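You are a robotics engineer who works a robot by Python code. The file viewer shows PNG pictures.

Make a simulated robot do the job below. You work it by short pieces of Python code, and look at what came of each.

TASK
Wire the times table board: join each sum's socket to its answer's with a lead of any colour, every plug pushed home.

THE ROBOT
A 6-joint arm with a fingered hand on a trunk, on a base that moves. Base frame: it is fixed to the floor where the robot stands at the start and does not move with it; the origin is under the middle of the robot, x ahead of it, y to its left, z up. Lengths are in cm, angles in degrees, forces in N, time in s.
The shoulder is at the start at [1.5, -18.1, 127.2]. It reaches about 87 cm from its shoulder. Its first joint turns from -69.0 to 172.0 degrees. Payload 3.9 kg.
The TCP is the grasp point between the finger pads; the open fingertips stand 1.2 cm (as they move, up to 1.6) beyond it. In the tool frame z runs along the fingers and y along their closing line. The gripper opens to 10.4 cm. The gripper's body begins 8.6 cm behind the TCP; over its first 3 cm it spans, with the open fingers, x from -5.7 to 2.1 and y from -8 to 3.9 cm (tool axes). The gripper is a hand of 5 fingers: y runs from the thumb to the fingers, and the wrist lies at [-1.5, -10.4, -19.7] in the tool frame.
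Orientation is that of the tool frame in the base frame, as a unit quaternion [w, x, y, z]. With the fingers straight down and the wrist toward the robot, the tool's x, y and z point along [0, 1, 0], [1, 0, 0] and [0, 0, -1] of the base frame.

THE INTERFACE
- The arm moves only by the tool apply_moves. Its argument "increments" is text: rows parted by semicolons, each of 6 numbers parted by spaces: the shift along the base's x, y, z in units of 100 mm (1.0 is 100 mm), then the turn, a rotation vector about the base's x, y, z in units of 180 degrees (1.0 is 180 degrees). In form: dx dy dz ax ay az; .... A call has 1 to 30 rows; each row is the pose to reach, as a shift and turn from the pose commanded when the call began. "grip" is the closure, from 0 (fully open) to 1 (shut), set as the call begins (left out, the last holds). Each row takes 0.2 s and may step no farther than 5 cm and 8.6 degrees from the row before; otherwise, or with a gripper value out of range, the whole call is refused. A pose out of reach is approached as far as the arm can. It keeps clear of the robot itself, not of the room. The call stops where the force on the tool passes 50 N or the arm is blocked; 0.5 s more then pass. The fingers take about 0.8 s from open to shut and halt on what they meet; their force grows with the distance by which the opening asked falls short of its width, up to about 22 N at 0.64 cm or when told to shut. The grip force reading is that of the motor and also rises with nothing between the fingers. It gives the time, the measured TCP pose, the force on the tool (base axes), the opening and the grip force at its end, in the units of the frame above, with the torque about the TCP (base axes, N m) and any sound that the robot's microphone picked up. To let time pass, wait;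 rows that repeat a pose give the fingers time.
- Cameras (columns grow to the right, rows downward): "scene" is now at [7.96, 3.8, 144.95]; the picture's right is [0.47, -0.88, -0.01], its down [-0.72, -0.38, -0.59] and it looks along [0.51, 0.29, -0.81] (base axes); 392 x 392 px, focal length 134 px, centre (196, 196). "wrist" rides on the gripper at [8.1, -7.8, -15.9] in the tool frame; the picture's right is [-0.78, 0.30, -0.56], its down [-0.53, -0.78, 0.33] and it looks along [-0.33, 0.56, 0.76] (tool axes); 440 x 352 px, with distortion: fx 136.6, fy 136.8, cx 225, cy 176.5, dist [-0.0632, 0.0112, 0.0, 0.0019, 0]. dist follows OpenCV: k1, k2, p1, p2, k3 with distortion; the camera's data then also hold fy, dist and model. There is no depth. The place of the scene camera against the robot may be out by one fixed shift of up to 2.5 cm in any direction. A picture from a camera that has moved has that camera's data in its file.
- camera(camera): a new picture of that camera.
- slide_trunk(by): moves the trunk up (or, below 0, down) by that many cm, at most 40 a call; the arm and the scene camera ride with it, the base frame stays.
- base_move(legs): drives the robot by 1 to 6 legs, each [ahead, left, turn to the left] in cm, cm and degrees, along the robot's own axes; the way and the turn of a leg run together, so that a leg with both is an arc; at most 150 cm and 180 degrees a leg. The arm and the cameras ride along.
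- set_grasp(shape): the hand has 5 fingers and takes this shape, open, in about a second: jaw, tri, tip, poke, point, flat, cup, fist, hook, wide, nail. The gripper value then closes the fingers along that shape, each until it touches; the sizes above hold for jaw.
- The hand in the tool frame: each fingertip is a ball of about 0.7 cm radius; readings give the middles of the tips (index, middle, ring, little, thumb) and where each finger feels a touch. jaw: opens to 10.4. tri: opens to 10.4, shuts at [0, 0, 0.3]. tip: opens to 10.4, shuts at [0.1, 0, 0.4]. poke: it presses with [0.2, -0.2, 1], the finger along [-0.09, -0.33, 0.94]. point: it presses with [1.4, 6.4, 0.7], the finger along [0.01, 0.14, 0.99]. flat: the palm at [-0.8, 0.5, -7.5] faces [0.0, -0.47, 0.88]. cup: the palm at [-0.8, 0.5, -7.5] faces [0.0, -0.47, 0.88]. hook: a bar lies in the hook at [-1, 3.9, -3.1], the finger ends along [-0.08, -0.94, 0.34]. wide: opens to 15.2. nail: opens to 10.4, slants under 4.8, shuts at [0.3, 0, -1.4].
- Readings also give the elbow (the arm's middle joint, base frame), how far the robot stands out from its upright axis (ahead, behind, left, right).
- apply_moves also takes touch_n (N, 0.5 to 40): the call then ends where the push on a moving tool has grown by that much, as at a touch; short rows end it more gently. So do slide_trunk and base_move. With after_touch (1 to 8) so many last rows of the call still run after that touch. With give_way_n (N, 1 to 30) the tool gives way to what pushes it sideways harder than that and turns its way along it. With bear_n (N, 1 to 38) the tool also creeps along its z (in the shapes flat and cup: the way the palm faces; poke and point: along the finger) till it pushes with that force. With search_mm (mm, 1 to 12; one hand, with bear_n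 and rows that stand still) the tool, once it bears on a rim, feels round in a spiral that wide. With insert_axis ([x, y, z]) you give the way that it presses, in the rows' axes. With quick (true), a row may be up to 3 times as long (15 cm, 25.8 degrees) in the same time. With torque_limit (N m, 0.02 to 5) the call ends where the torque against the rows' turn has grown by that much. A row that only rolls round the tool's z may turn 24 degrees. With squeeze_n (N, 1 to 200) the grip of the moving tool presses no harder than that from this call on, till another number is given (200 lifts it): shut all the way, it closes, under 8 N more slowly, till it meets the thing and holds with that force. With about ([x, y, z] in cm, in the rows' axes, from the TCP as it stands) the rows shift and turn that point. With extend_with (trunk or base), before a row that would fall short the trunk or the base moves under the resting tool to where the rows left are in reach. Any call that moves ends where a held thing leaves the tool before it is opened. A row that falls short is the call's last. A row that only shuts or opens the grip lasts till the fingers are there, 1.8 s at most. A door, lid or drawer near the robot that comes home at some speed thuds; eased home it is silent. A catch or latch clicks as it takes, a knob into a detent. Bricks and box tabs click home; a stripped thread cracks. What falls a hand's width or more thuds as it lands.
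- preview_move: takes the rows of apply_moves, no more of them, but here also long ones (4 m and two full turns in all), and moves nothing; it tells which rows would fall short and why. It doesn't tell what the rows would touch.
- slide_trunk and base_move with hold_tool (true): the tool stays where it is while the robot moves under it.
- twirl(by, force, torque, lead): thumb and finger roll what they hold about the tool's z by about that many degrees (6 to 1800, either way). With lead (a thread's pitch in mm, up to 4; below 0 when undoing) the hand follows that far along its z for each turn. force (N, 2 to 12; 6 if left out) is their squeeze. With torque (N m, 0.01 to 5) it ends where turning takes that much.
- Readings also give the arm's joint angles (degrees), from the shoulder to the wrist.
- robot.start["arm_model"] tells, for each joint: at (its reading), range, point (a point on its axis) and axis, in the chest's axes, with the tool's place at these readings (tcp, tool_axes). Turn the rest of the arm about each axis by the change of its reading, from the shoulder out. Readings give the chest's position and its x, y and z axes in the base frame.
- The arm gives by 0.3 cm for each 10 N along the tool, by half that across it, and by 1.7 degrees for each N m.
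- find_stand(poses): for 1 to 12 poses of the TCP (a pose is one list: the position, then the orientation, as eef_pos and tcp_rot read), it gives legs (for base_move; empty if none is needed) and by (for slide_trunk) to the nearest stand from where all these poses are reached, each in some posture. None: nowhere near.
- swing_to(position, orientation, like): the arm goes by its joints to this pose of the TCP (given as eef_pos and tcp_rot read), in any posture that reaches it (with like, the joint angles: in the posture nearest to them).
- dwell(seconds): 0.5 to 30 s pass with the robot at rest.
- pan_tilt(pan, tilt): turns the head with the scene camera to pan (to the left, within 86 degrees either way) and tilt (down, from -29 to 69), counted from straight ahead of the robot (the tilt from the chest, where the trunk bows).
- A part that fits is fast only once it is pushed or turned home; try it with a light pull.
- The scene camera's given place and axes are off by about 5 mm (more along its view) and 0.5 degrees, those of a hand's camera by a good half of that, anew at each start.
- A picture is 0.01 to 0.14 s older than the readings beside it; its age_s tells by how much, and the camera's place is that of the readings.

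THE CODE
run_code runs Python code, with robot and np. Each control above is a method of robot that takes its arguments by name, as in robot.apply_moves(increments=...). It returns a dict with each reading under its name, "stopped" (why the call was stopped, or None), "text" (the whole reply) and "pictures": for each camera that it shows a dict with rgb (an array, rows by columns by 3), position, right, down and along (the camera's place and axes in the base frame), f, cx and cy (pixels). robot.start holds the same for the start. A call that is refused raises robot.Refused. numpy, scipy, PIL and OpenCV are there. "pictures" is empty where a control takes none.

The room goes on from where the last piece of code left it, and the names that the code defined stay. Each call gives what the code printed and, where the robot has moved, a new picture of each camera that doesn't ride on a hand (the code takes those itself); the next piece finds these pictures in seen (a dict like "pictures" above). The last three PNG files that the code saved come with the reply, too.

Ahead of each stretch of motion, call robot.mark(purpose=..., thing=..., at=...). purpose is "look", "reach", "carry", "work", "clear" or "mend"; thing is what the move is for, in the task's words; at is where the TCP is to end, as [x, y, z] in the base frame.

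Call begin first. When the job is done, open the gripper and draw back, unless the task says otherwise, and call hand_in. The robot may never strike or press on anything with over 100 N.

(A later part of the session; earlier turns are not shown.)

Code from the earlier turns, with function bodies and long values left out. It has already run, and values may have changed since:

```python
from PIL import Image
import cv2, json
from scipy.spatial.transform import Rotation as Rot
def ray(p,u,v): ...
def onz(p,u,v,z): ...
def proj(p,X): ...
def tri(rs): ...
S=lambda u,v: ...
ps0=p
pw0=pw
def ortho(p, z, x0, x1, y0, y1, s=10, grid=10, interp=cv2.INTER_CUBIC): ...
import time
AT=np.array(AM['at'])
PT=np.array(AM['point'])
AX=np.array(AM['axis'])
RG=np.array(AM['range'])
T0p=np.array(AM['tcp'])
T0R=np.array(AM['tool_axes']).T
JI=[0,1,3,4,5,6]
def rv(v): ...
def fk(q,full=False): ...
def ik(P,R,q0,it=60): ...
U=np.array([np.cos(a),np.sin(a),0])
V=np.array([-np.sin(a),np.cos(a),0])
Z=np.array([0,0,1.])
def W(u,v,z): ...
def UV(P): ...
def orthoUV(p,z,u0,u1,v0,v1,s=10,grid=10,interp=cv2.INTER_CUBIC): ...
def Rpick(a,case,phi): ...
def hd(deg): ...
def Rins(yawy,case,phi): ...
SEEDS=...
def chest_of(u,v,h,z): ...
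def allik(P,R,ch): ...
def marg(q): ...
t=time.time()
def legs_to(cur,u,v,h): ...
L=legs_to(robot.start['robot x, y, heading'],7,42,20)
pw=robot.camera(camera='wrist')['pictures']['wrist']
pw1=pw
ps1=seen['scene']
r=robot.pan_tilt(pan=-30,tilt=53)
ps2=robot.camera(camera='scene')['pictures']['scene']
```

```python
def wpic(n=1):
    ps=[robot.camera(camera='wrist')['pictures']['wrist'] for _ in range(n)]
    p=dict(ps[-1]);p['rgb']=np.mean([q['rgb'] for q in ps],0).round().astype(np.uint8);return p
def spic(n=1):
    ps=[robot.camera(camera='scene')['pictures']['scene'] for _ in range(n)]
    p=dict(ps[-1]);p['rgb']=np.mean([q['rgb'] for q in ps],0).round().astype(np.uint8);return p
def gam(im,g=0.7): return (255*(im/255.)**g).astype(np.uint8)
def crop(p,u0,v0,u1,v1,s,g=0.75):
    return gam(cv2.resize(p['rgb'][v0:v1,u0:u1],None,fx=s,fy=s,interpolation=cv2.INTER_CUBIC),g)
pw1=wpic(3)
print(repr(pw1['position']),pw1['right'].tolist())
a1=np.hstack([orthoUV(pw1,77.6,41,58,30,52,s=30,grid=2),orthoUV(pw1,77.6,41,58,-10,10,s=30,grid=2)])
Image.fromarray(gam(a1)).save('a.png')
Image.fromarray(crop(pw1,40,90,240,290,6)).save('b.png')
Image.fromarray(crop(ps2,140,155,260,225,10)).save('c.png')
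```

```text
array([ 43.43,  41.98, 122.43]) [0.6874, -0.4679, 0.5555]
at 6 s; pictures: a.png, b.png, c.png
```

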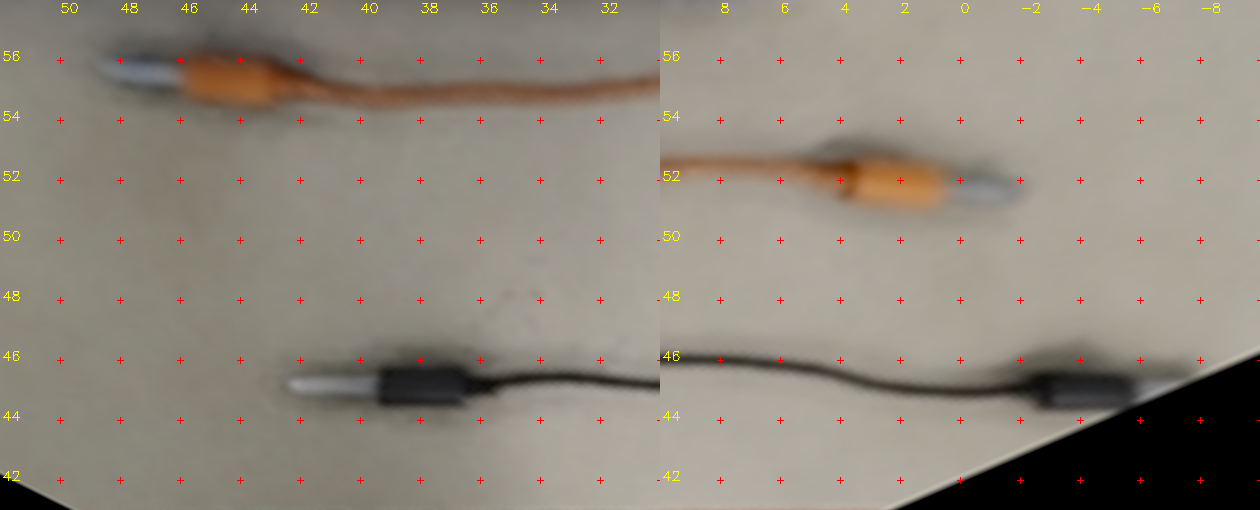

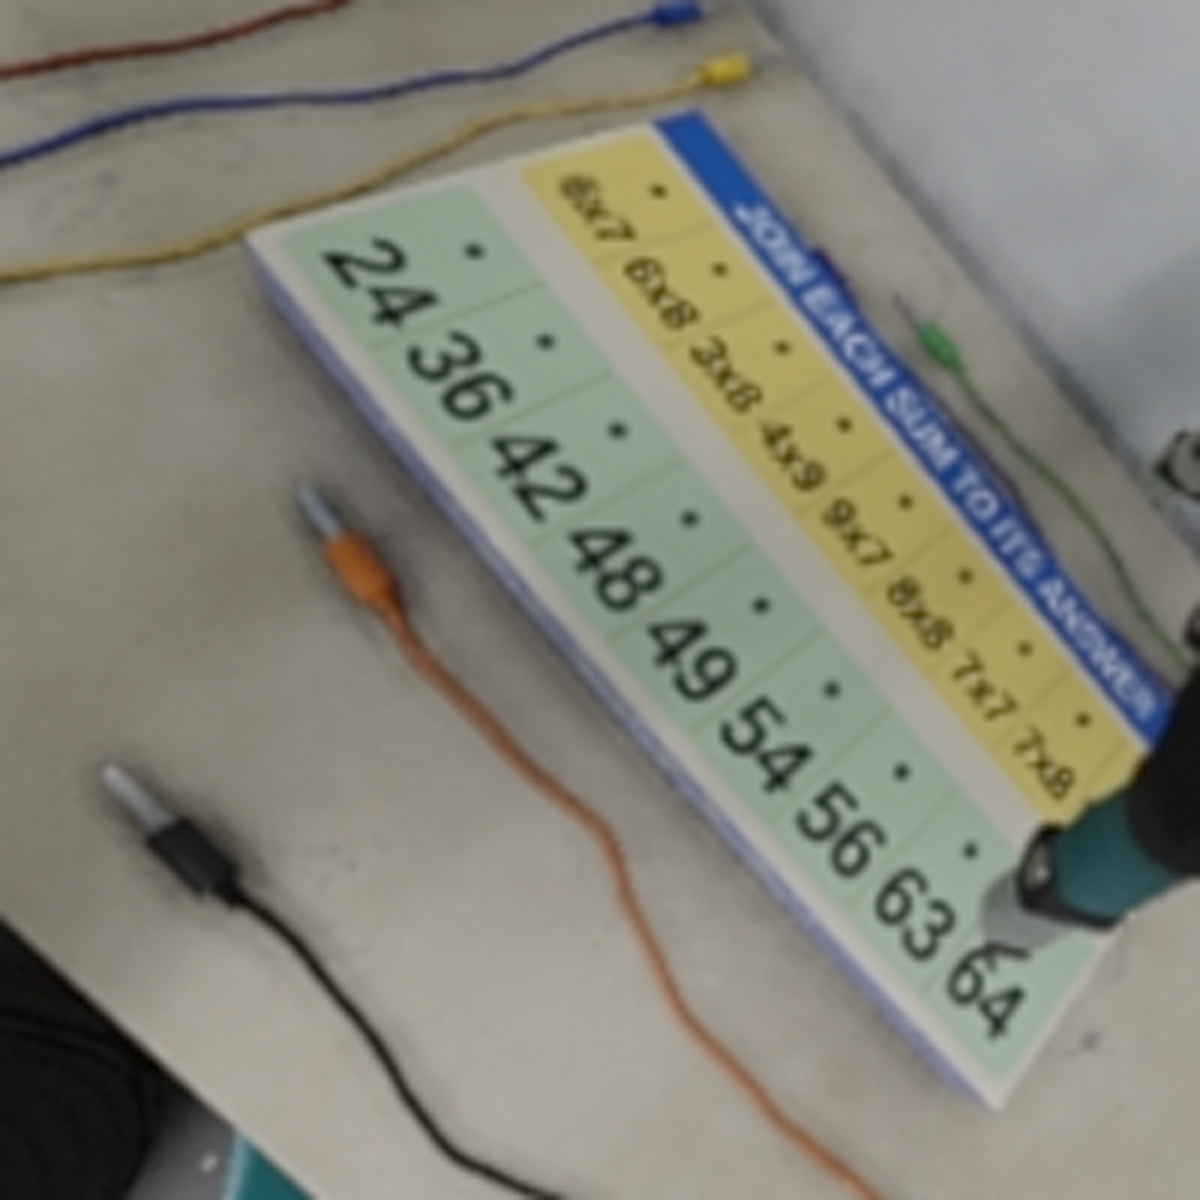

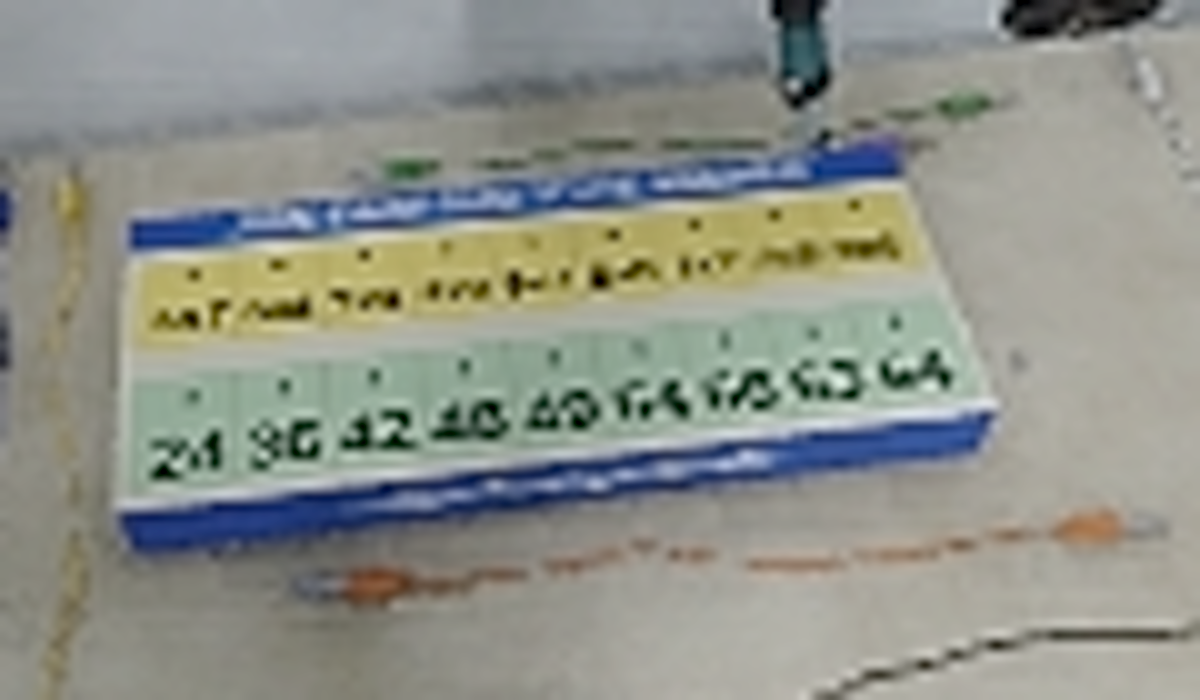

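```python
from scipy.optimize import least_squares
from scipy import ndimage as ndi
def blob(p,u,v,r=3.0):
    g=p['rgb'].astype(float).mean(2)
    for it in range(4):
        iu,iv=int(round(u)),int(round(v));R=int(np.ceil(r+1))
        if iu-R<0 or iv-R<0 or iu+R>=g.shape[1] or iv+R>=g.shape[0]: return None
        pt=g[iv-R:iv+R+1,iu-R:iu+R+1];yy,xx=np.mgrid[iv-R:iv+R+1,iu-R:iu+R+1]
        d=np.hypot(xx-u,yy-v);bg=np.median(pt[(d>r-0.7)&(d<r+1)])
        w=np.clip(bg-pt-0.06*bg,0,None)*(d<=r)
        if w.sum()<1e-3: return None
        u,v=(w*xx).sum()/w.sum(),(w*yy).sum()/w.sum()
    return u,v,w.max()/bg
Bc=lambda u,v:(40+(u+.5)/6-.5,90+(v+.5)/6-.5)
Sw=[(657,190),(720,269),(782,347),(844,424),(905,501),(965,576),(1024,649),(1082,719)]
Aw=[(473,250),(545,341),(617,430),(689,518),(760,605),(832,690),(901,771),(970,849)]
obs1={}
for i,a in enumerate(Sw): obs1[('S',i)]=blob(pw1,*Bc(*a))[:2]
for i,a in enumerate(Aw): obs1[('A',i)]=blob(pw1,*Bc(*a))[:2]
Cc=lambda u,v:(140+(u+.5)/10-.5,155+(v+.5)/10-.5)
Ss=[(194,273),(279,264),(364,255),(447,246),(532,241),(614,234),(694,225),(774,215),(853,205)]
As=[(192,396),(285,386),(375,376),(464,366),(553,356),(641,349),(725,340),(811,333),(895,323)]
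for i in range(8):
    print(UV(tri([ray(pw1,*obs1[('S',i)]),ray(ps2,*Cc(*Ss[i]))])[0]),UV(tri([ray(pw1,*obs1[('A',i)]),ray(ps2,*Cc(*As[i]))])[0]))
# wrist-wrist: pink/white far plugs, orange etc
Image.fromarray(np.vstack([orthoUV(pw0,77.6,38,97,-38,20,s=10),orthoUV(pw1,77.6,38,97,-38,20,s=10)])).save('a.png')
for z in (81,82,83):
    P=np.array([UV(onz(pw1,*obs1[('S',i)],z)) for i in range(8)]);Q=np.array([UV(onz(pw1,*obs1[('A',i)],z)) for i in range(8)])
    print(z,np.linalg.norm(np.diff(P,axis=0),axis=1),np.linalg.norm(P-Q,axis=1))
```

```text
[75.58 52.2  82.81] [66.26 52.63 82.42]
[75.43 47.   82.79] [66.08 47.32 82.39]
[75.34 41.76 82.72] [66.02 42.11 82.22]
[75.31 36.57 82.58] [65.98 36.85 81.96]
[75.63 31.21 81.7 ] [65.94 31.51 81.7 ]
[76.06 25.77 80.76] [66.11 26.08 80.86]
[76.57 20.13 79.86] [66.29 20.54 80.16]
[76.9  14.35 79.27] [66.55 14.7  79.17]
81 [5.47 5.48 5.41 5.53 5.41 5.44 5.46] [ 9.96  9.97  9.97 10.01 10.    9.98  9.98  9.97]
82 [5.33 5.35 5.28 5.39 5.28 5.31 5.33] [9.72 9.73 9.73 9.76 9.76 9.74 9.74 9.73]
83 [5.2  5.22 5.15 5.26 5.15 5.17 5.2 ] [9.48 9.49 9.49 9.52 9.51 9.5  9.5  9.49]
at 6 s; pictures: a.png
```

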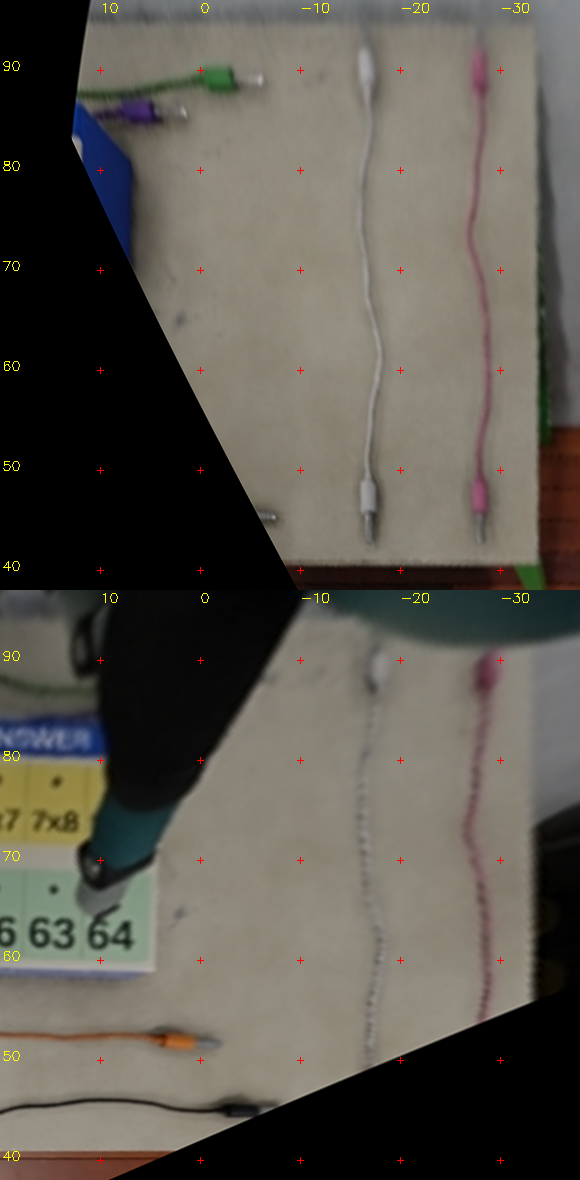

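```python
AXn=np.array([a/np.linalg.norm(a) if np.linalg.norm(a)>0 else a for a in AX])
def skew(a): return np.array([[0,-a[2],a[1]],[a[2],0,-a[0]],[-a[1],a[0],0]])
KS=[skew(a) for a in AXn]
def fkb(Q):
    N=len(Q);R=np.tile(np.eye(3),(N,1,1));t=np.zeros((N,3));pts=[];axs=[]
    for i in JI:
        pts.append(R@PT[i]+t);axs.append(R@AXn[i])
        th=np.radians(Q[:,i]-AT[i])[:,None,None]
        Ri=np.eye(3)+np.sin(th)*KS[i]+(1-np.cos(th))*(KS[i]@KS[i])
        t=np.einsum('nij,nj->ni',R,PT[i]-Ri@PT[i])+t;R=R@Ri
    return R@T0p+t,R@T0R,np.stack(pts,1),np.stack(axs,1)
def ikb(P,R,Q,it=30):
    Q=Q.copy();act=np.arange(len(Q));E=np.full(len(Q),99.)
    for k in range(it):
        p,Rr,pts,axs=fkb(Q[act])
        e=np.c_[P[act]-p,20*Rot.from_matrix(R[act]@Rr.transpose(0,2,1)).as_rotvec()]
        E[act]=np.linalg.norm(e,axis=1);m=E[act]>0.03
        if not m.any():break
        act=act[m];e=e[m];p=p[m];pts=pts[m];axs=axs[m]
        J=np.concatenate([np.cross(axs,p[:,None]-pts),20*axs],2).transpose(0,2,1)
        dq=np.degrees(np.einsum('nji,nj->ni',J,np.linalg.solve(J@J.transpose(0,2,1)+0.7*np.eye(6),e[...,None])[...,0]))
        dq*=np.minimum(1,25/np.abs(dq).max(1))[:,None]
        q=Q[act];q[:,JI]+=dq;Q[act]=np.clip(q,RG[:,0],RG[:,1])
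    return Q,E
def margb(Q): return np.min(np.minimum(Q-RG[:,0],RG[:,1]-Q)[:,JI],1)
SD=np.array([[a,b,0,90,c,d,e] for a,b in ((20,20),(-30,110)) for c,d,e in ((0,-60,0),(60,-70,-90),(-120,60,60),(-150,70,-120),(120,60,120),(0,60,0))],float)
def solve_all(poses,stands):
    # returns Q[nstand,npose,nseed,7], ok
    Ps=[];Rs=[]
    for st in stands:
        cp,cR=chest_of(*st)
        for P,R in poses: Ps.append(cR.T@(P-cp));Rs.append(cR.T@R)
    n=len(SD);Ps=np.repeat(np.array(Ps),n,0);Rs=np.repeat(np.array(Rs),n,0);Q=np.tile(SD,(len(Ps)//n,1))
    Q,E=ikb(Ps,Rs,Q,25)
    m=np.where(E<0.06,margb(Q),-1)
    return Q.reshape(len(stands),len(poses),n,7),m.reshape(len(stands),len(poses),n)
t=time.time()
dirs=list(range(0,360,30))
for nm,P in [('front(50,20)',W(50,20,78))]:
  for h in (0,25,50,75):
    stands=[(10,20+dv,h,112) for dv in (-45,-30,-15,0,15,30,45)]
    poses=[(P,Rpick(hd(d),'A',55)) for d in dirs]+[(P,Rpick(hd(d),'B',42)) for d in dirs]+[(W(75,20,84),Rins(y,'A',55)) for y in (30,60,90,120,150)]+[(W(66,20,84),Rins(y,'B',42)) for y in (-90,-60,-30,0,30)]
    Q,m=solve_all(poses,stands);m=m.max(2)
    print(nm,'h',h,' A dirs 0..330 | B dirs | insA 30..150 | insB -90..30')
    for s,mm in zip(stands,m):
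        f=lambda x:' '.join('%2d'%v if v>=0 else ' .' for v in x)
        print('%4d'%(s[1]-20),f(mm[:12]),'|',f(mm[12:24]),'|',f(mm[24:29]),'|',f(mm[29:]))
print(time.time()-t)
```

```text
front(50,20) h 0  A dirs 0..330 | B dirs | insA 30..150 | insB -90..30
 -45  .  .  .  .  .  .  .  .  .  .  .  . |  .  .  .  .  .  .  .  .  .  .  .  . |  .  .  .  .  . |  .  .  .  .  .
 -30  .  .  .  .  .  .  .  .  .  .  .  . |  .  .  .  .  .  .  .  .  .  .  .  . |  .  .  .  .  . |  .  .  .  .  .
 -15  .  .  .  .  .  3  2  .  .  .  .  . |  .  .  2  .  .  .  .  .  .  .  .  . |  .  .  0  9  . |  .  .  .  .  1
   0  .  .  .  7  4  8  .  .  .  .  .  . | 12 25  3  .  .  .  .  .  .  .  .  . |  .  . 18 24  . |  .  .  . 10 16
  15  .  .  6 16 24  8  .  .  .  .  .  . | 24 37  4  .  .  .  .  .  .  .  3  5 | 10  9 37 29  . |  1  . 17 32 18
  30 11 11 16 22 40  4  .  .  .  .  .  6 | 36 38  3  .  .  .  .  4  6 11 12  8 | 19 35 49 18  . | 16 31 35 41 19
  45 22  .  . 28 26  1  .  .  .  .  . 12 |  . 20  .  .  .  .  .  8 25 27 23  . | 40 57 38  .  . | 37 42 53 35  .
front(50,20) h 25  A dirs 0..330 | B dirs | insA 30..150 | insB -90..30
 -45  .  .  .  .  .  1  .  .  .  .  .  . |  .  .  .  .  .  .  .  .  .  .  .  . |  .  .  .  .  . |  .  .  .  .  .
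 -30  .  .  .  .  .  8 12  .  .  .  .  . |  .  .  9  9  .  .  .  .  .  .  .  . |  .  0  . 20  . |  .  .  .  .  7
 -15  .  .  .  .  6 10  6  .  .  .  .  . |  . 25 23  0  .  .  .  .  .  .  .  . |  3  4 10 37 25 |  .  .  0 10 26
   0  .  .  .  9 11 20  5  .  .  .  .  . |  7 23 38  4  .  .  .  .  .  .  .  . | 22 16 34 48 16 |  6 14 19 37 36
  15  .  4  0  .  . 34 18  .  .  .  .  4 |  .  .  . 16  .  .  .  .  8  2  .  . | 29 29 53 49  8 | 18 18  2  . 43
  30  6  .  .  .  .  . 25  0  1  2  4  1 |  .  .  . 14  .  .  .  1  3 12  .  . | 37  .  . 32  . | 14  .  .  . 19
  45  .  .  .  .  . 21  1  .  4 18  .  . |  .  .  .  .  .  .  7 14  .  .  .  . |  .  .  .  .  . |  .  .  .  .  .
front(50,20) h 50  A dirs 0..330 | B dirs | insA 30..150 | insB -90..30
 -45  .  .  .  .  . 12 26  .  .  .  .  . |  .  0 23 26  .  .  .  .  .  .  .  . |  .  . 14 33  . |  .  7 13 10 22
 -30  .  .  .  . 11 27 19  5  .  .  .  . |  . 14 41 20  .  .  .  .  .  .  .  . | 14 15 24 46 39 |  6 13  9 23 41
 -15  .  .  .  5 17 13 28  0  .  .  .  . |  . 13 30 31  .  .  .  .  .  .  .  4 | 23 29 29 56 46 |  5 14 22 17 25
   0  0  .  .  .  .  .  . 24  0  .  .  . |  .  .  .  . 11  0  .  .  .  4  .  . | 28 23  .  .  . |  . 13  .  .  .
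  15  1  .  .  .  .  .  .  .  . 11  6  1 |  .  .  .  .  .  . 14  8  2  8  1  . |  .  .  .  .  . |  .  .  .  .  .
  30  .  .  .  .  .  .  .  .  .  .  .  . |  .  .  .  .  .  .  .  .  .  .  .  . |  .  .  .  .  . |  .  .  .  .  .
  45  .  .  .  .  .  .  .  .  .  .  .  . |  .  .  .  .  .  .  .  .  .  .  .  . |  .  .  .  .  . |  .  .  .  .  .
front(50,20) h 75  A dirs 0..330 | B dirs | insA 30..150 | insB -90..30
 -45  .  9 17 15 31 38 34 18  .  .  .  . |  9 23 51 38  8  .  .  .  .  . 10  7 |  . 35 45 54 56 |  . 16 31 43 46
 -30  .  8  9 14 10 24 30 22  .  .  .  . | 10  7 23 43 26  .  .  .  .  . 10 10 | 23 37 34  .  . |  .  5 20  .  .
 -15  . 10  4  .  .  .  .  . 18  0  .  . |  0  .  .  .  . 10  .  .  .  . 12  7 | 16  .  .  .  . | 10 19  .  .  .
   0  .  .  .  .  .  .  .  .  .  . 15  5 |  .  .  .  .  .  .  . 16  6  .  4  . |  .  .  .  .  . |  .  .  .  .  .
  15  .  .  .  .  .  .  .  .  .  .  .  . |  .  .  .  .  .  .  .  .  .  .  .  . |  .  .  .  .  . |  .  .  .  .  .
  30  .  .  .  .  .  .  .  .  .  .  .  . |  .  .  .  .  .  .  .  .  .  .  .  . |  .  .  .  .  . |  .  .  .  .  .
  45  .  .  .  .  .  .  .  .  .  .  .  . |  .  .  .  .  .  .  .  .  .  .  .  . |  .  .  .  .  . |  .  .  .  .  .
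5.847659111022949
at 6 s; pictures: none, as the robot has not moved
```

```python
def state(r):
    q=np.array(r['tcp_rot'],float);return np.array(r['eef_pos'],float),Rot.from_quat(np.r_[q[1:],q[0]]).as_matrix()
P,R=state(r)
ps2=spic(2)
im=crop(ps2,195,90,295,175,12).copy()
for nm,t_ in dict(cam=[8.1,-7.8,-15.9],wr=[-1.5,-10.45,-19.7],j7=[-1.5,-7.14,-15.33],idx=[0.03,5.75,0.19],th=[0,-6.07,0.04],tcp=[0,0,0]).items():
    u,v=proj(ps2,P+R@np.array(t_))[0];c=(int((u-195+.5)*12),int((v-90+.5)*12));cv2.circle(im,c,5,(255,0,0),-1);cv2.putText(im,nm,c,0,0.7,(255,255,0),2)
    print(nm,np.linalg.norm(P+R@np.array(t_)-ps2['position']))
Image.fromarray(im).save('a.png')
Image.fromarray(crop(pw1,190,130,330,270,8,0.55)).save('b.png')
print('cab corner',UV(tri([ray(ps0,573/3,368/3),ray(ps2,627/3,390/3),ray(pw1,860/3,445/3)])[0]))
print('cab knob',UV(tri([ray(ps0,800/3,252/3),ray(ps2,873/3,246/3)])[0]))
print('switch',UV(tri([ray(ps0,268/3,215/3),ray(ps2,166/3,270/3)])[0]))
for n,a_ in dict(door1=(305,800),door2=(215,1170),corner=(335,680)).items(): print(n,UV(onz(ps2,a_[0]/3,a_[1]/3,0)))
print('bin',UV(onz(ps1,110,295,0)),UV(onz(ps1,80,285,35)), 'handle',UV(onz(ps1,140,140,100)))
```

```text
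cam 44.196899855335445
wr 46.47949590251995
j7 50.39622174235078
idx 66.16516746353517
th 58.776349694200725
tcp 62.336283976509215
cab corner [ 80.06  21.81 110.19]
cab knob [ 75.76  -9.19 128.86]
switch [ 94.52  85.2  125.38]
door1 [ 52.33 124.48   0.  ]
door2 [-19.91 127.35   0.  ]
corner [ 93.41 122.54   0.  ]
bin [-44.83  98.74   0.  ] [-44.17 105.99  35.  ] handle [ 37.74 126.66 100.  ]
at 6 s; pictures: a.png, b.png
```

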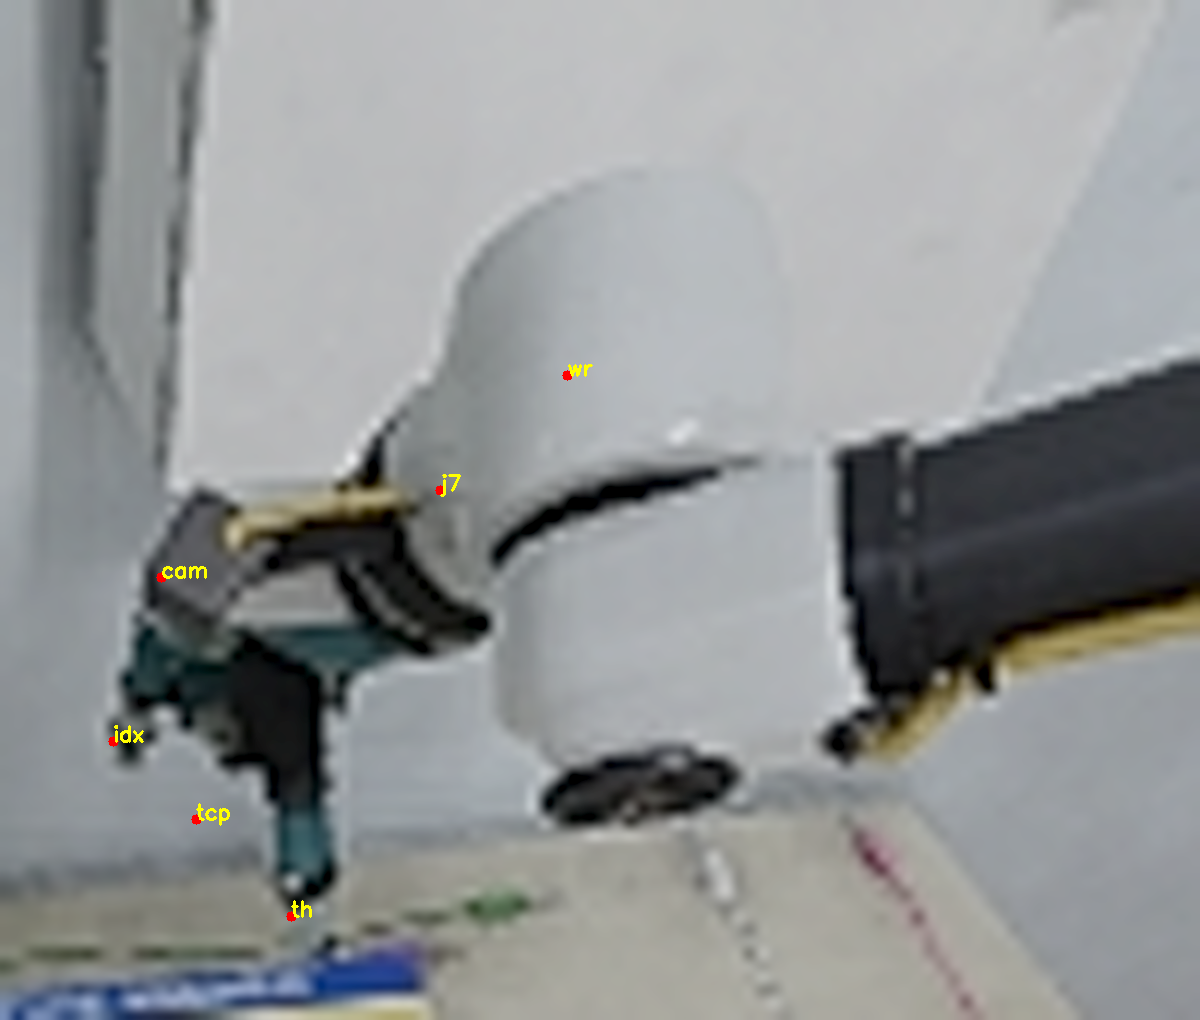

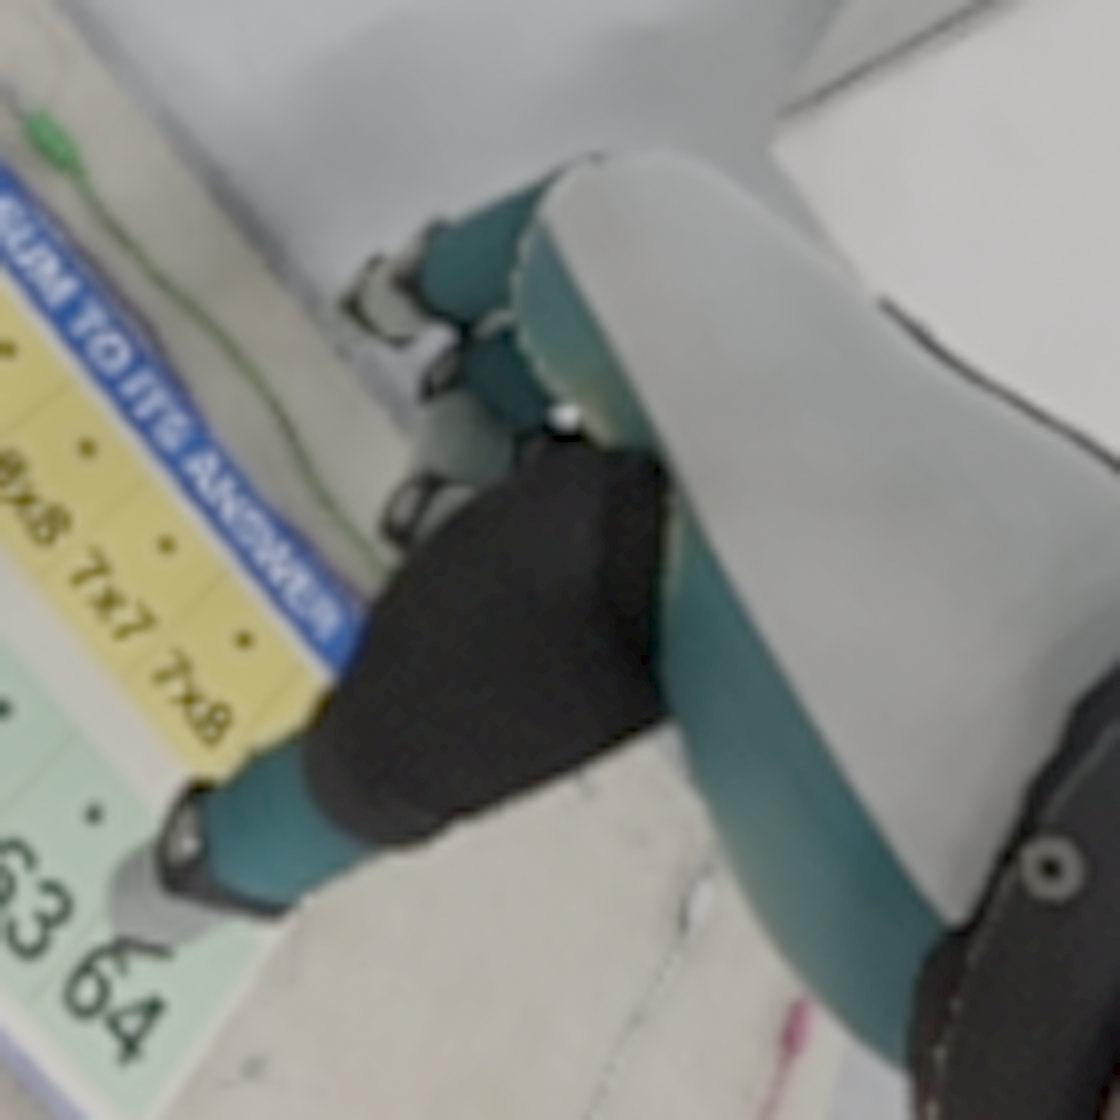

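```python
ZT=77.3;ZB=82.4
MUV=np.array([U,V,Z])
HS=np.array([[0.6,3.3,-2,.9],[1,3,-5.5,1.3],[0.3,-2.3,-3,1.0],[0.6,-2.7,-7,1.8],[-1.1,2.8,-2,.8],[-2.8,2.7,-2.4,.8],[-4.3,2.3,-3.3,.8],[-4.3,2,-6.5,1.5],[-4,-1.5,-10,1.8],[.3,-1.5,-10,2],[-1.5,-4.5,-12,3.5],[-1.5,-7.1,-15.3,4],[8.5,-8.5,-16.8,2.7]])
BOX=dict(table=[40.5,95,-33.5,75.5,70,ZT],board=[58.5,80.5,6,57,70,ZB],wall=[94.5,200,-200,200,0,300],cab=[79.5,95,-16,22.5,109.5,200],knob=[75,80,-12,-6,125,132],cab2=[78,95,-100,-38,105,200],lwall=[-200,200,120,200,0,300],rcab=[-50,95,-200,-72,0,100])
def sdbox(P,b):
    lo=np.array(b[0::2]);hi=np.array(b[1::2]);d=np.maximum(lo-P,P-hi)
    return np.linalg.norm(np.maximum(d,0),axis=-1)+np.minimum(d.max(-1),0)
def spheres(Q,cp,cR):
    p,R,pts,axs=fkb(Q)
    h=p[:,None]+np.einsum('nij,kj->nki',R,HS[:,:3])
    wr=pts[:,4];a6=axs[:,4];fa=wr-6.05*a6
    a5=axs[:,3];el=pts[:,2];sh=pts[:,1]
    arm=[wr+2*a6,wr-3*a6,wr-8.5*a6]+[fa-a5*t for t in (6,12,18,24)]+[el,el*.7+sh*.3,el*.4+sh*.6]
    ar=np.array([4.8,4.8,4.8,4.3,4.3,4.5,5,6.5,6.5,6.5])
    A=np.stack(arm,1)
    f=lambda X:(X@cR.T+cp)@MUV.T
    return f(h),HS[:,3],f(A),ar
def clear(Q,cp,cR,det=False):
    h,hr,A,ar=spheres(Q,cp,cR)
    dh=np.stack([sdbox(h,b)-hr for b in BOX.values()],-1);da=np.stack([sdbox(A,b)-ar for b in BOX.values()],-1)
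    if det: return dh,da
    return dh.min((1,2)),da.min((1,2))
def score_stands(groups,stands,show=8):
    # groups: list of lists of poses (alternatives)
    poses=[p for g in groups for p in g];idx=np.repeat(np.arange(len(groups)),[len(g) for g in groups])
    Q,m=solve_all(poses,stands);out=[]
    for s,q,mm in zip(stands,Q,m):
        cp,cR=chest_of(*s);ch,ca=clear(q.reshape(-1,7),cp,cR);ca=ca.reshape(mm.shape)
        sc=np.minimum(np.minimum(mm,np.abs(q[...,5])-5),ca*5)
        sc[mm<0]=-9
        g=[sc[idx==i].max() for i in range(len(groups))]
        out.append((min(g)+0.05*np.mean(g),s,g,q,sc))
    out.sort(key=lambda o:-o[0])
    for o in out[:show]: print(o[1],np.round(o[2]).astype(int))
    return out,idx
def Sk(k,row): return W((75.4 if row=='S' else 66)-0.17*k+0.3,52.3-5.3*k,84.4)
t=time.time()
G=[[(W(85.5,46.5,78.3),Rpick(hd(90),'A',57))],[(Sk(5,'A'),Rins(y,'A',57)) for y in (60,90)],[(W(85.5,6,78.3),Rpick(hd(270),'B',60))],[(Sk(8,'S'),Rins(y,'B',60)) for y in (-20,0,20)],
   [(W(88.5,39,78.3),Rpick(hd(90),'A',57))],[(W(89,-1.5,78.3),Rpick(hd(270),'B',60))],[(Sk(8,'A'),Rins(y,'B',60)) for y in (-20,0,20)]]
stands=[(10,v,h,z) for v in (10,20,30,40,50) for h in (10,25,40,55) for z in (100,107,114,121)]
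out,idx=score_stands(G,stands)
o=out[0]
for i,(q,sc) in enumerate(zip(o[3],o[4])): print(idx[i],[(np.round(a[JI]).astype(int).tolist(),int(b)) for a,b in {tuple(np.round(a/4)):(a,b) for a,b in zip(q,sc) if b>-9}.values()])
print(time.time()-t)
```

```text
(10, 30, 25, 114) [22 29 20 42 30 21 16]
(10, 50, 10, 100) [ 9 28 22 40 24 -9 28]
(10, 40, 40, 121) [33 23 16 23 31 -9 19]
(10, 30, 40, 121) [33 25 16 19 32 18 -9]
(10, 40, 10, 107) [16 30 24 38 -9 -9 38]
(10, 40, 25, 114) [28 15 22 23 31 -9 17]
(10, 50, 10, 107) [25 29 10 42 -9 -9 34]
(10, 30, 25, 107) [20 23  5 46 20 15 -9]
0 [([55, -1, 36, 10, -44, 33], 21), ([57, 10, 25, -150, 38, -166], 6)]
1 [([1, -12, 123, -20, -59, -63], 10)]
1 [([-6, 21, 130, 26, -57, -70], 14), ([-5, 50, 115, -133, 37, 116], 28), ([-59, 131, 115, -50, -47, 93], 6)]
2 [([41, 20, 53, -20, -65, 10], 20)]
3 [([-20, 63, 101, 29, -10, 104], 5), ([-20, 63, 101, 28, -10, 105], 4), ([-56, 110, 82, -90, -32, -90], 9), ([-51, 111, 105, 126, 34, 50], 14)]
3 [([-5, 68, 87, 121, -31, 11], 26), ([0, 56, 66, -51, 43, 166], 5), ([-63, 114, 89, 79, 43, 88], 2)]
3 [([22, 55, 62, 113, -71, -5], 41), ([27, 49, 35, -68, 79, 152], 15)]
4 [([57, 7, 32, 22, -44, 23], 29)]
5 [([51, 26, 32, -17, -51, 6], 21)]
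6 []
6 []
6 [([-16, 80, 85, 155, -47, -21], 8), ([-13, 63, 72, -36, 57, 151], 15), ([-58, 100, 87, 37, 49, 104], 8)]
6.263861656188965
at 6 s; pictures: none, as the robot has not moved
```

```python
LOG=[]
def wp(r,n=2):
    p=wpic(n);p['P'],p['R']=state(r);p['tips']=r['fingertips'];LOG.append(p);return p
def brief(r):
    P,R=state(r);print('t',r['clock'],'stop',r['stopped'],'UV',UV(P),'F',UV(r['contact_force']),'T',UV(r['torque']),'w',r['grip_width'],'gf',r['gripper_force'],'q',r['joint angles'])
    for l in r['text'].split('\n'):
        if not any(l.startswith(k) for k in ('clock','eef_pos','tcp_rot','contact_force','torque','grip_width','gripper_force','shape','fingertips','joint angles','elbow','trunk travel','robot x','stands out','chest','head pan')): print('   >',l)
pw1['P'],pw1['R']=state(r);LOG.append(pw1)
robot.mark(purpose='reach',thing='purple lead',at=W(67,18,93.5).tolist())
r=robot.slide_trunk(by=-13);print(r['text'])
pw2=wp(r)
r=robot.base_move(legs=legs_to(r['robot x, y, heading'],10,30,25));print(r['text'])
pw3=wp(r)
Image.fromarray(gam(cv2.resize(pw2['rgb'],None,fx=2.5,fy=2.5,interpolation=cv2.INTER_CUBIC))).save('a.png')
Image.fromarray(gam(cv2.resize(pw3['rgb'],None,fx=2.5,fy=2.5,interpolation=cv2.INTER_CUBIC))).save('b.png')
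```

```text
clock: 8.3
eef_pos: [54.61, 39.75, 93.51]
tcp_rot: [-0.001, 0.464, 0.886, 0.0]
contact_force: [-0.6, 0.4, -0.8]
torque: [0.05, -0.02, 0.0]
grip_width: 10.4
gripper_force: 0.0
shape: tip
fingertips: [[0.03, 5.75, 0.19], [-0.92, -0.42, -4.73], [-2.5, -0.69, -5.5], [-3.66, -0.78, -6.13], [0.0, -6.07, 0.04]]
joint angles: [-6.2, 101.0, 0.0, 131.2, 56.9, -49.0, 58.9]
elbow: [31.87, 5.46, 119.11]
trunk travel left (down, up): [-24.5, 21.2]
robot x, y, heading: [-4.02, 42.25, 34.9]
stands out: [53.3, 30.9, 28.4, 58.5]
chest position: [-3.46, 41.97, 114.14]
chest axes: [[0.8155, 0.5667, -0.1178], [-0.5703, 0.8214, 0.0036], [0.0987, 0.0643, 0.993]]
head pan, tilt: [-30.0, 53.1]
clock: 10.2
eef_pos: [60.34, 34.12, 93.66]
tcp_rot: [-0.002, 0.424, 0.906, -0.001]
contact_force: [0.4, -0.4, 0.1]
torque: [0.0, 0.02, -0.04]
grip_width: 10.4
gripper_force: 0.0
shape: tip
fingertips: [[0.03, 5.75, 0.19], [-0.92, -0.42, -4.73], [-2.5, -0.69, -5.5], [-3.66, -0.78, -6.13], [0.0, -6.07, 0.04]]
joint angles: [-5.8, 100.2, 0.0, 131.1, 57.0, -49.6, 58.3]
elbow: [41.09, -2.02, 118.94]
trunk travel left (down, up): [-24.7, 21.1]
robot x, y, heading: [2.05, 31.31, 39.9]
stands out: [53.3, 30.6, 28.8, 58.6]
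chest position: [2.45, 31.26, 114.15]
chest axes: [[0.7613, 0.6376, -0.1178], [-0.6417, 0.7669, 0.0043], [0.0931, 0.0723, 0.993]]
head pan, tilt: [-30.0, 53.1]
at 10 s; pictures: scene, a.png, b.png
```

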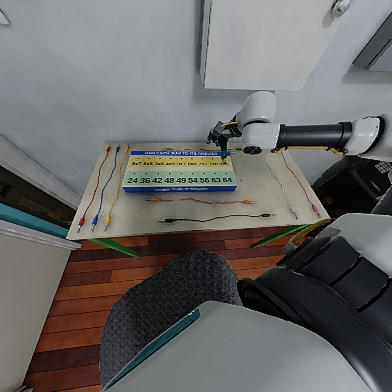

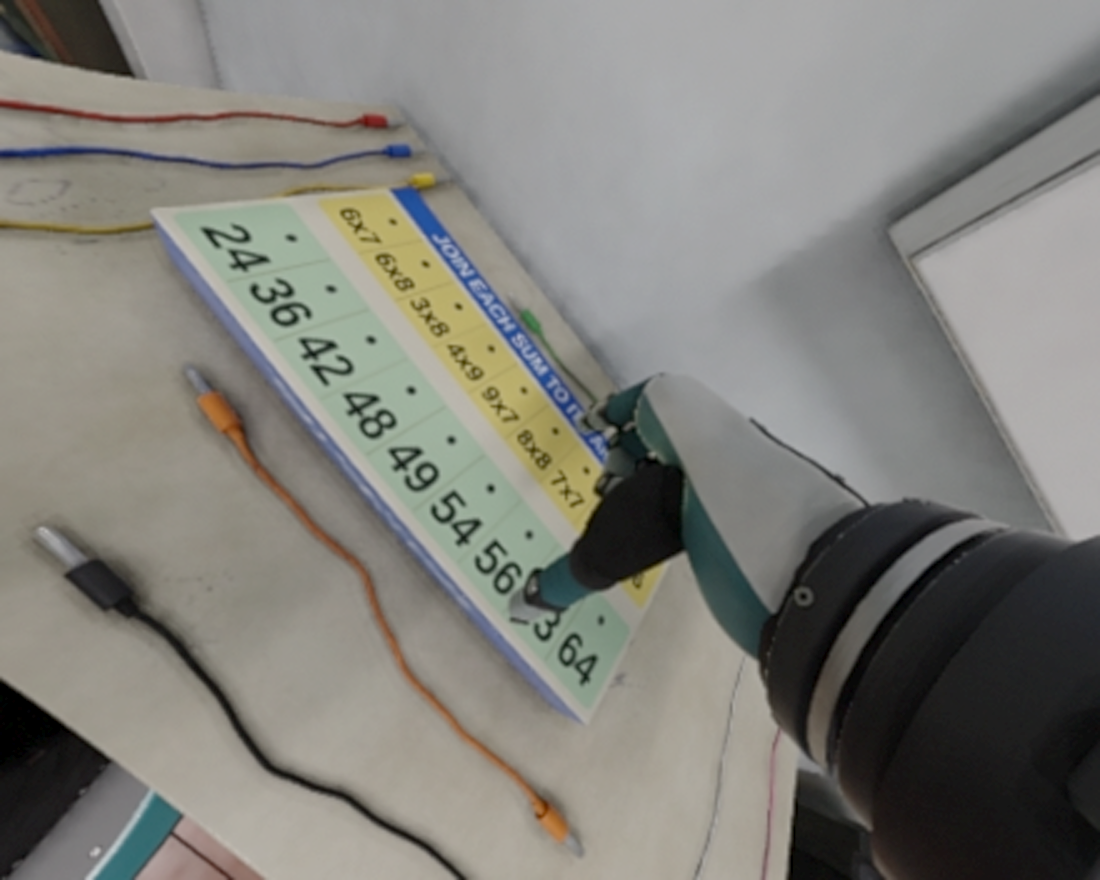

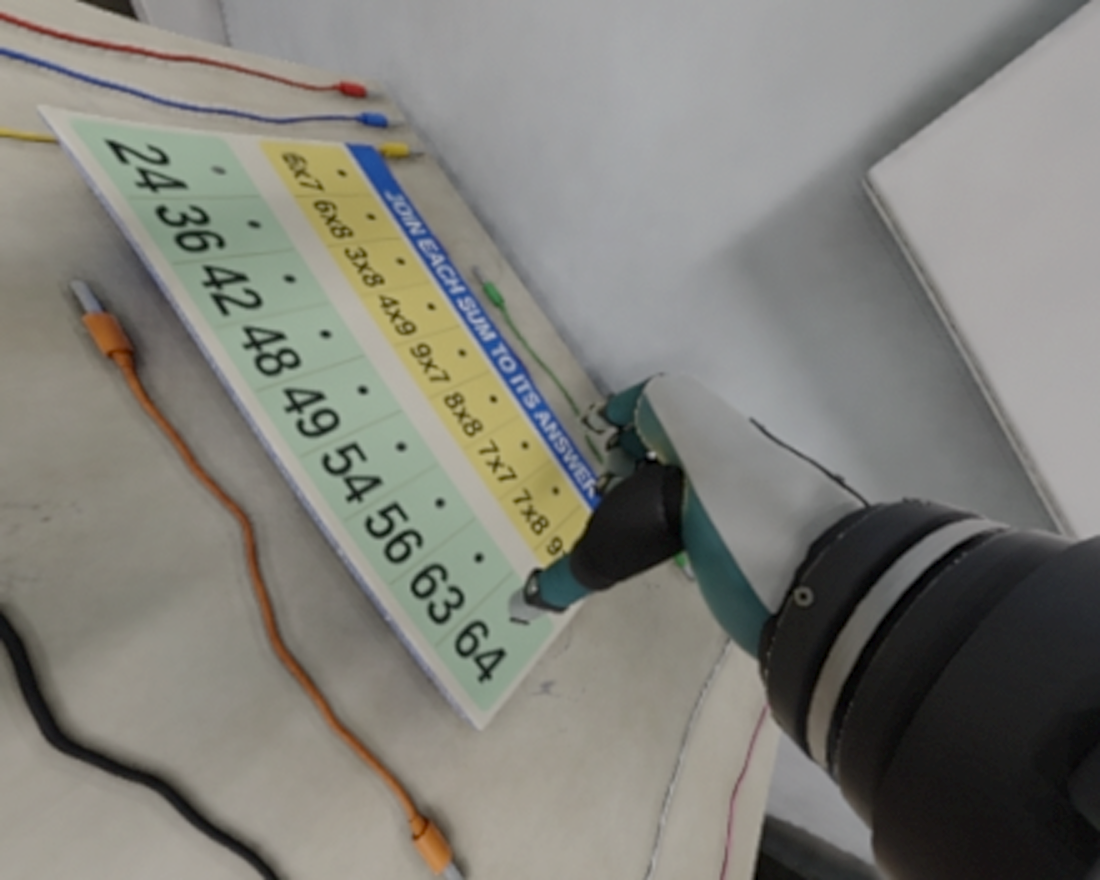

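```python
def chest_of(u,v,h,z):
    k=(127.2-z)/13.05;Rz=rv([0,0,np.radians(15+h)])
    return W(u,v,0)+Rz@np.array([-2.35+2.6*k,-0.45,0])+Z*z,Rz@rv([0,np.radians(1.1+5.7*k),0])
def chest(r): return np.array(r['chest position'],float),np.array(r['chest axes'],float).T
CAL=np.zeros(6)
BRD=np.array([75.6,52.3,82.4,-1.8,5.3,9.65])
def corr(p,c=None):
    c=CAL if c is None else c
    Rc=np.c_[p['right'],p['down'],p['along']];u,_,vt=np.linalg.svd(Rc);Rc=u@vt
    q=dict(p);q['position']=np.array(p['position'])+Rc@c[:3];R2=Rc@rv(np.radians(c[3:6]))
    q['right'],q['down'],q['along']=R2.T;return q
def sock(row,k,b=None):
    b=BRD if b is None else b
    e1=hd(b[3]);e2=hd(b[3]+90)
    return W(b[0],b[1],b[2])-e2*b[4]*k-(e1*b[5] if row=='A' else 0)
KEYS=[(a,k) for a in 'SA' for k in range(9)]
def detect(p,keys=KEYS,tol=2.5):
    o={};c=corr(p)
    for key in keys:
        X=sock(*key)
        if (X-c['position'])@c['along']<3: continue
        u,v=proj(c,X)[0]
        if not(5<u<435 and 5<v<347): continue
        rad=max(np.linalg.norm(proj(c,X+0.36*e)[0]-[u,v]) for e in (U,V))
        b=blob(p,u,v,rad+2.0)
        if b is None or b[2]<0.25 or np.hypot(b[0]-u,b[1]-v)>tol: continue
        # surround must be the panel's colour
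        ring=np.array([p['rgb'][int(round(b[1]+(rad+2.5)*np.sin(t))),int(round(b[0]+(rad+2.5)*np.cos(t)))] for t in np.arange(0,6.28,0.52) if 0<=round(b[1]+(rad+2.5)*np.sin(t))<352 and 0<=round(b[0]+(rad+2.5)*np.cos(t))<440],float)
        if (ring.std(0)/ring.mean(0)).max()>0.13: continue
        o[key]=b[:2]
    return o
def bundle(pics,verbose=True):
    global CAL,BRD
    def f(x):
        res=[]
        for p in pics:
            if not p.get('obs'): continue
            c=corr(p,x[:6]);ks=list(p['obs']);res.append((proj(c,[sock(*k,x[6:]) for k in ks])-np.array([p['obs'][k] for k in ks])).ravel()/0.25)
        res.append(x[:3]/0.3);res.append(x[3:6]/0.4)
        return np.concatenate(res)
    s=least_squares(f,np.r_[CAL,BRD],loss='soft_l1');CAL,BRD=s.x[:6],s.x[6:]
    if verbose: print('CAL',CAL,'BRD',np.round(BRD,3).tolist(),'rms px',np.sqrt(np.mean((s.fun[:-6]*.25)**2)),'sd',np.sqrt(np.diag(np.linalg.inv(s.jac.T@s.jac))))
for p in LOG: p['obs']=detect(p,tol=4);print(len(p['obs']))
bundle(LOG)
for p in LOG: p['obs']=detect(p,tol=1.5);print(len(p['obs']))
bundle(LOG)
Image.fromarray(gam(np.vstack([orthoUV(corr(p),78.0,41,58,25,55,s=24,grid=2) for p in LOG]))).save('a.png')
```

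```text
16
13
5
CAL [-0.06 -0.11  0.01  0.08  0.11 -0.89] BRD [75.647, 52.425, 82.942, -0.848, 5.186, 9.518] rms px 0.08912090877660626 sd [0.3  0.31 0.29 0.18 0.15 0.24 0.27 0.28 0.32 0.32 0.02 0.04]
16
15
16
CAL [-0.02 -0.3   0.11  0.01  0.12 -0.76] BRD [75.92, 52.526, 82.926, -1.035, 5.199, 9.533] rms px 0.12221559760561689 sd [0.29 0.41 0.32 0.15 0.13 0.2  0.26 0.28 0.36 0.25 0.02 0.04]
at 10 s; pictures: a.png
```

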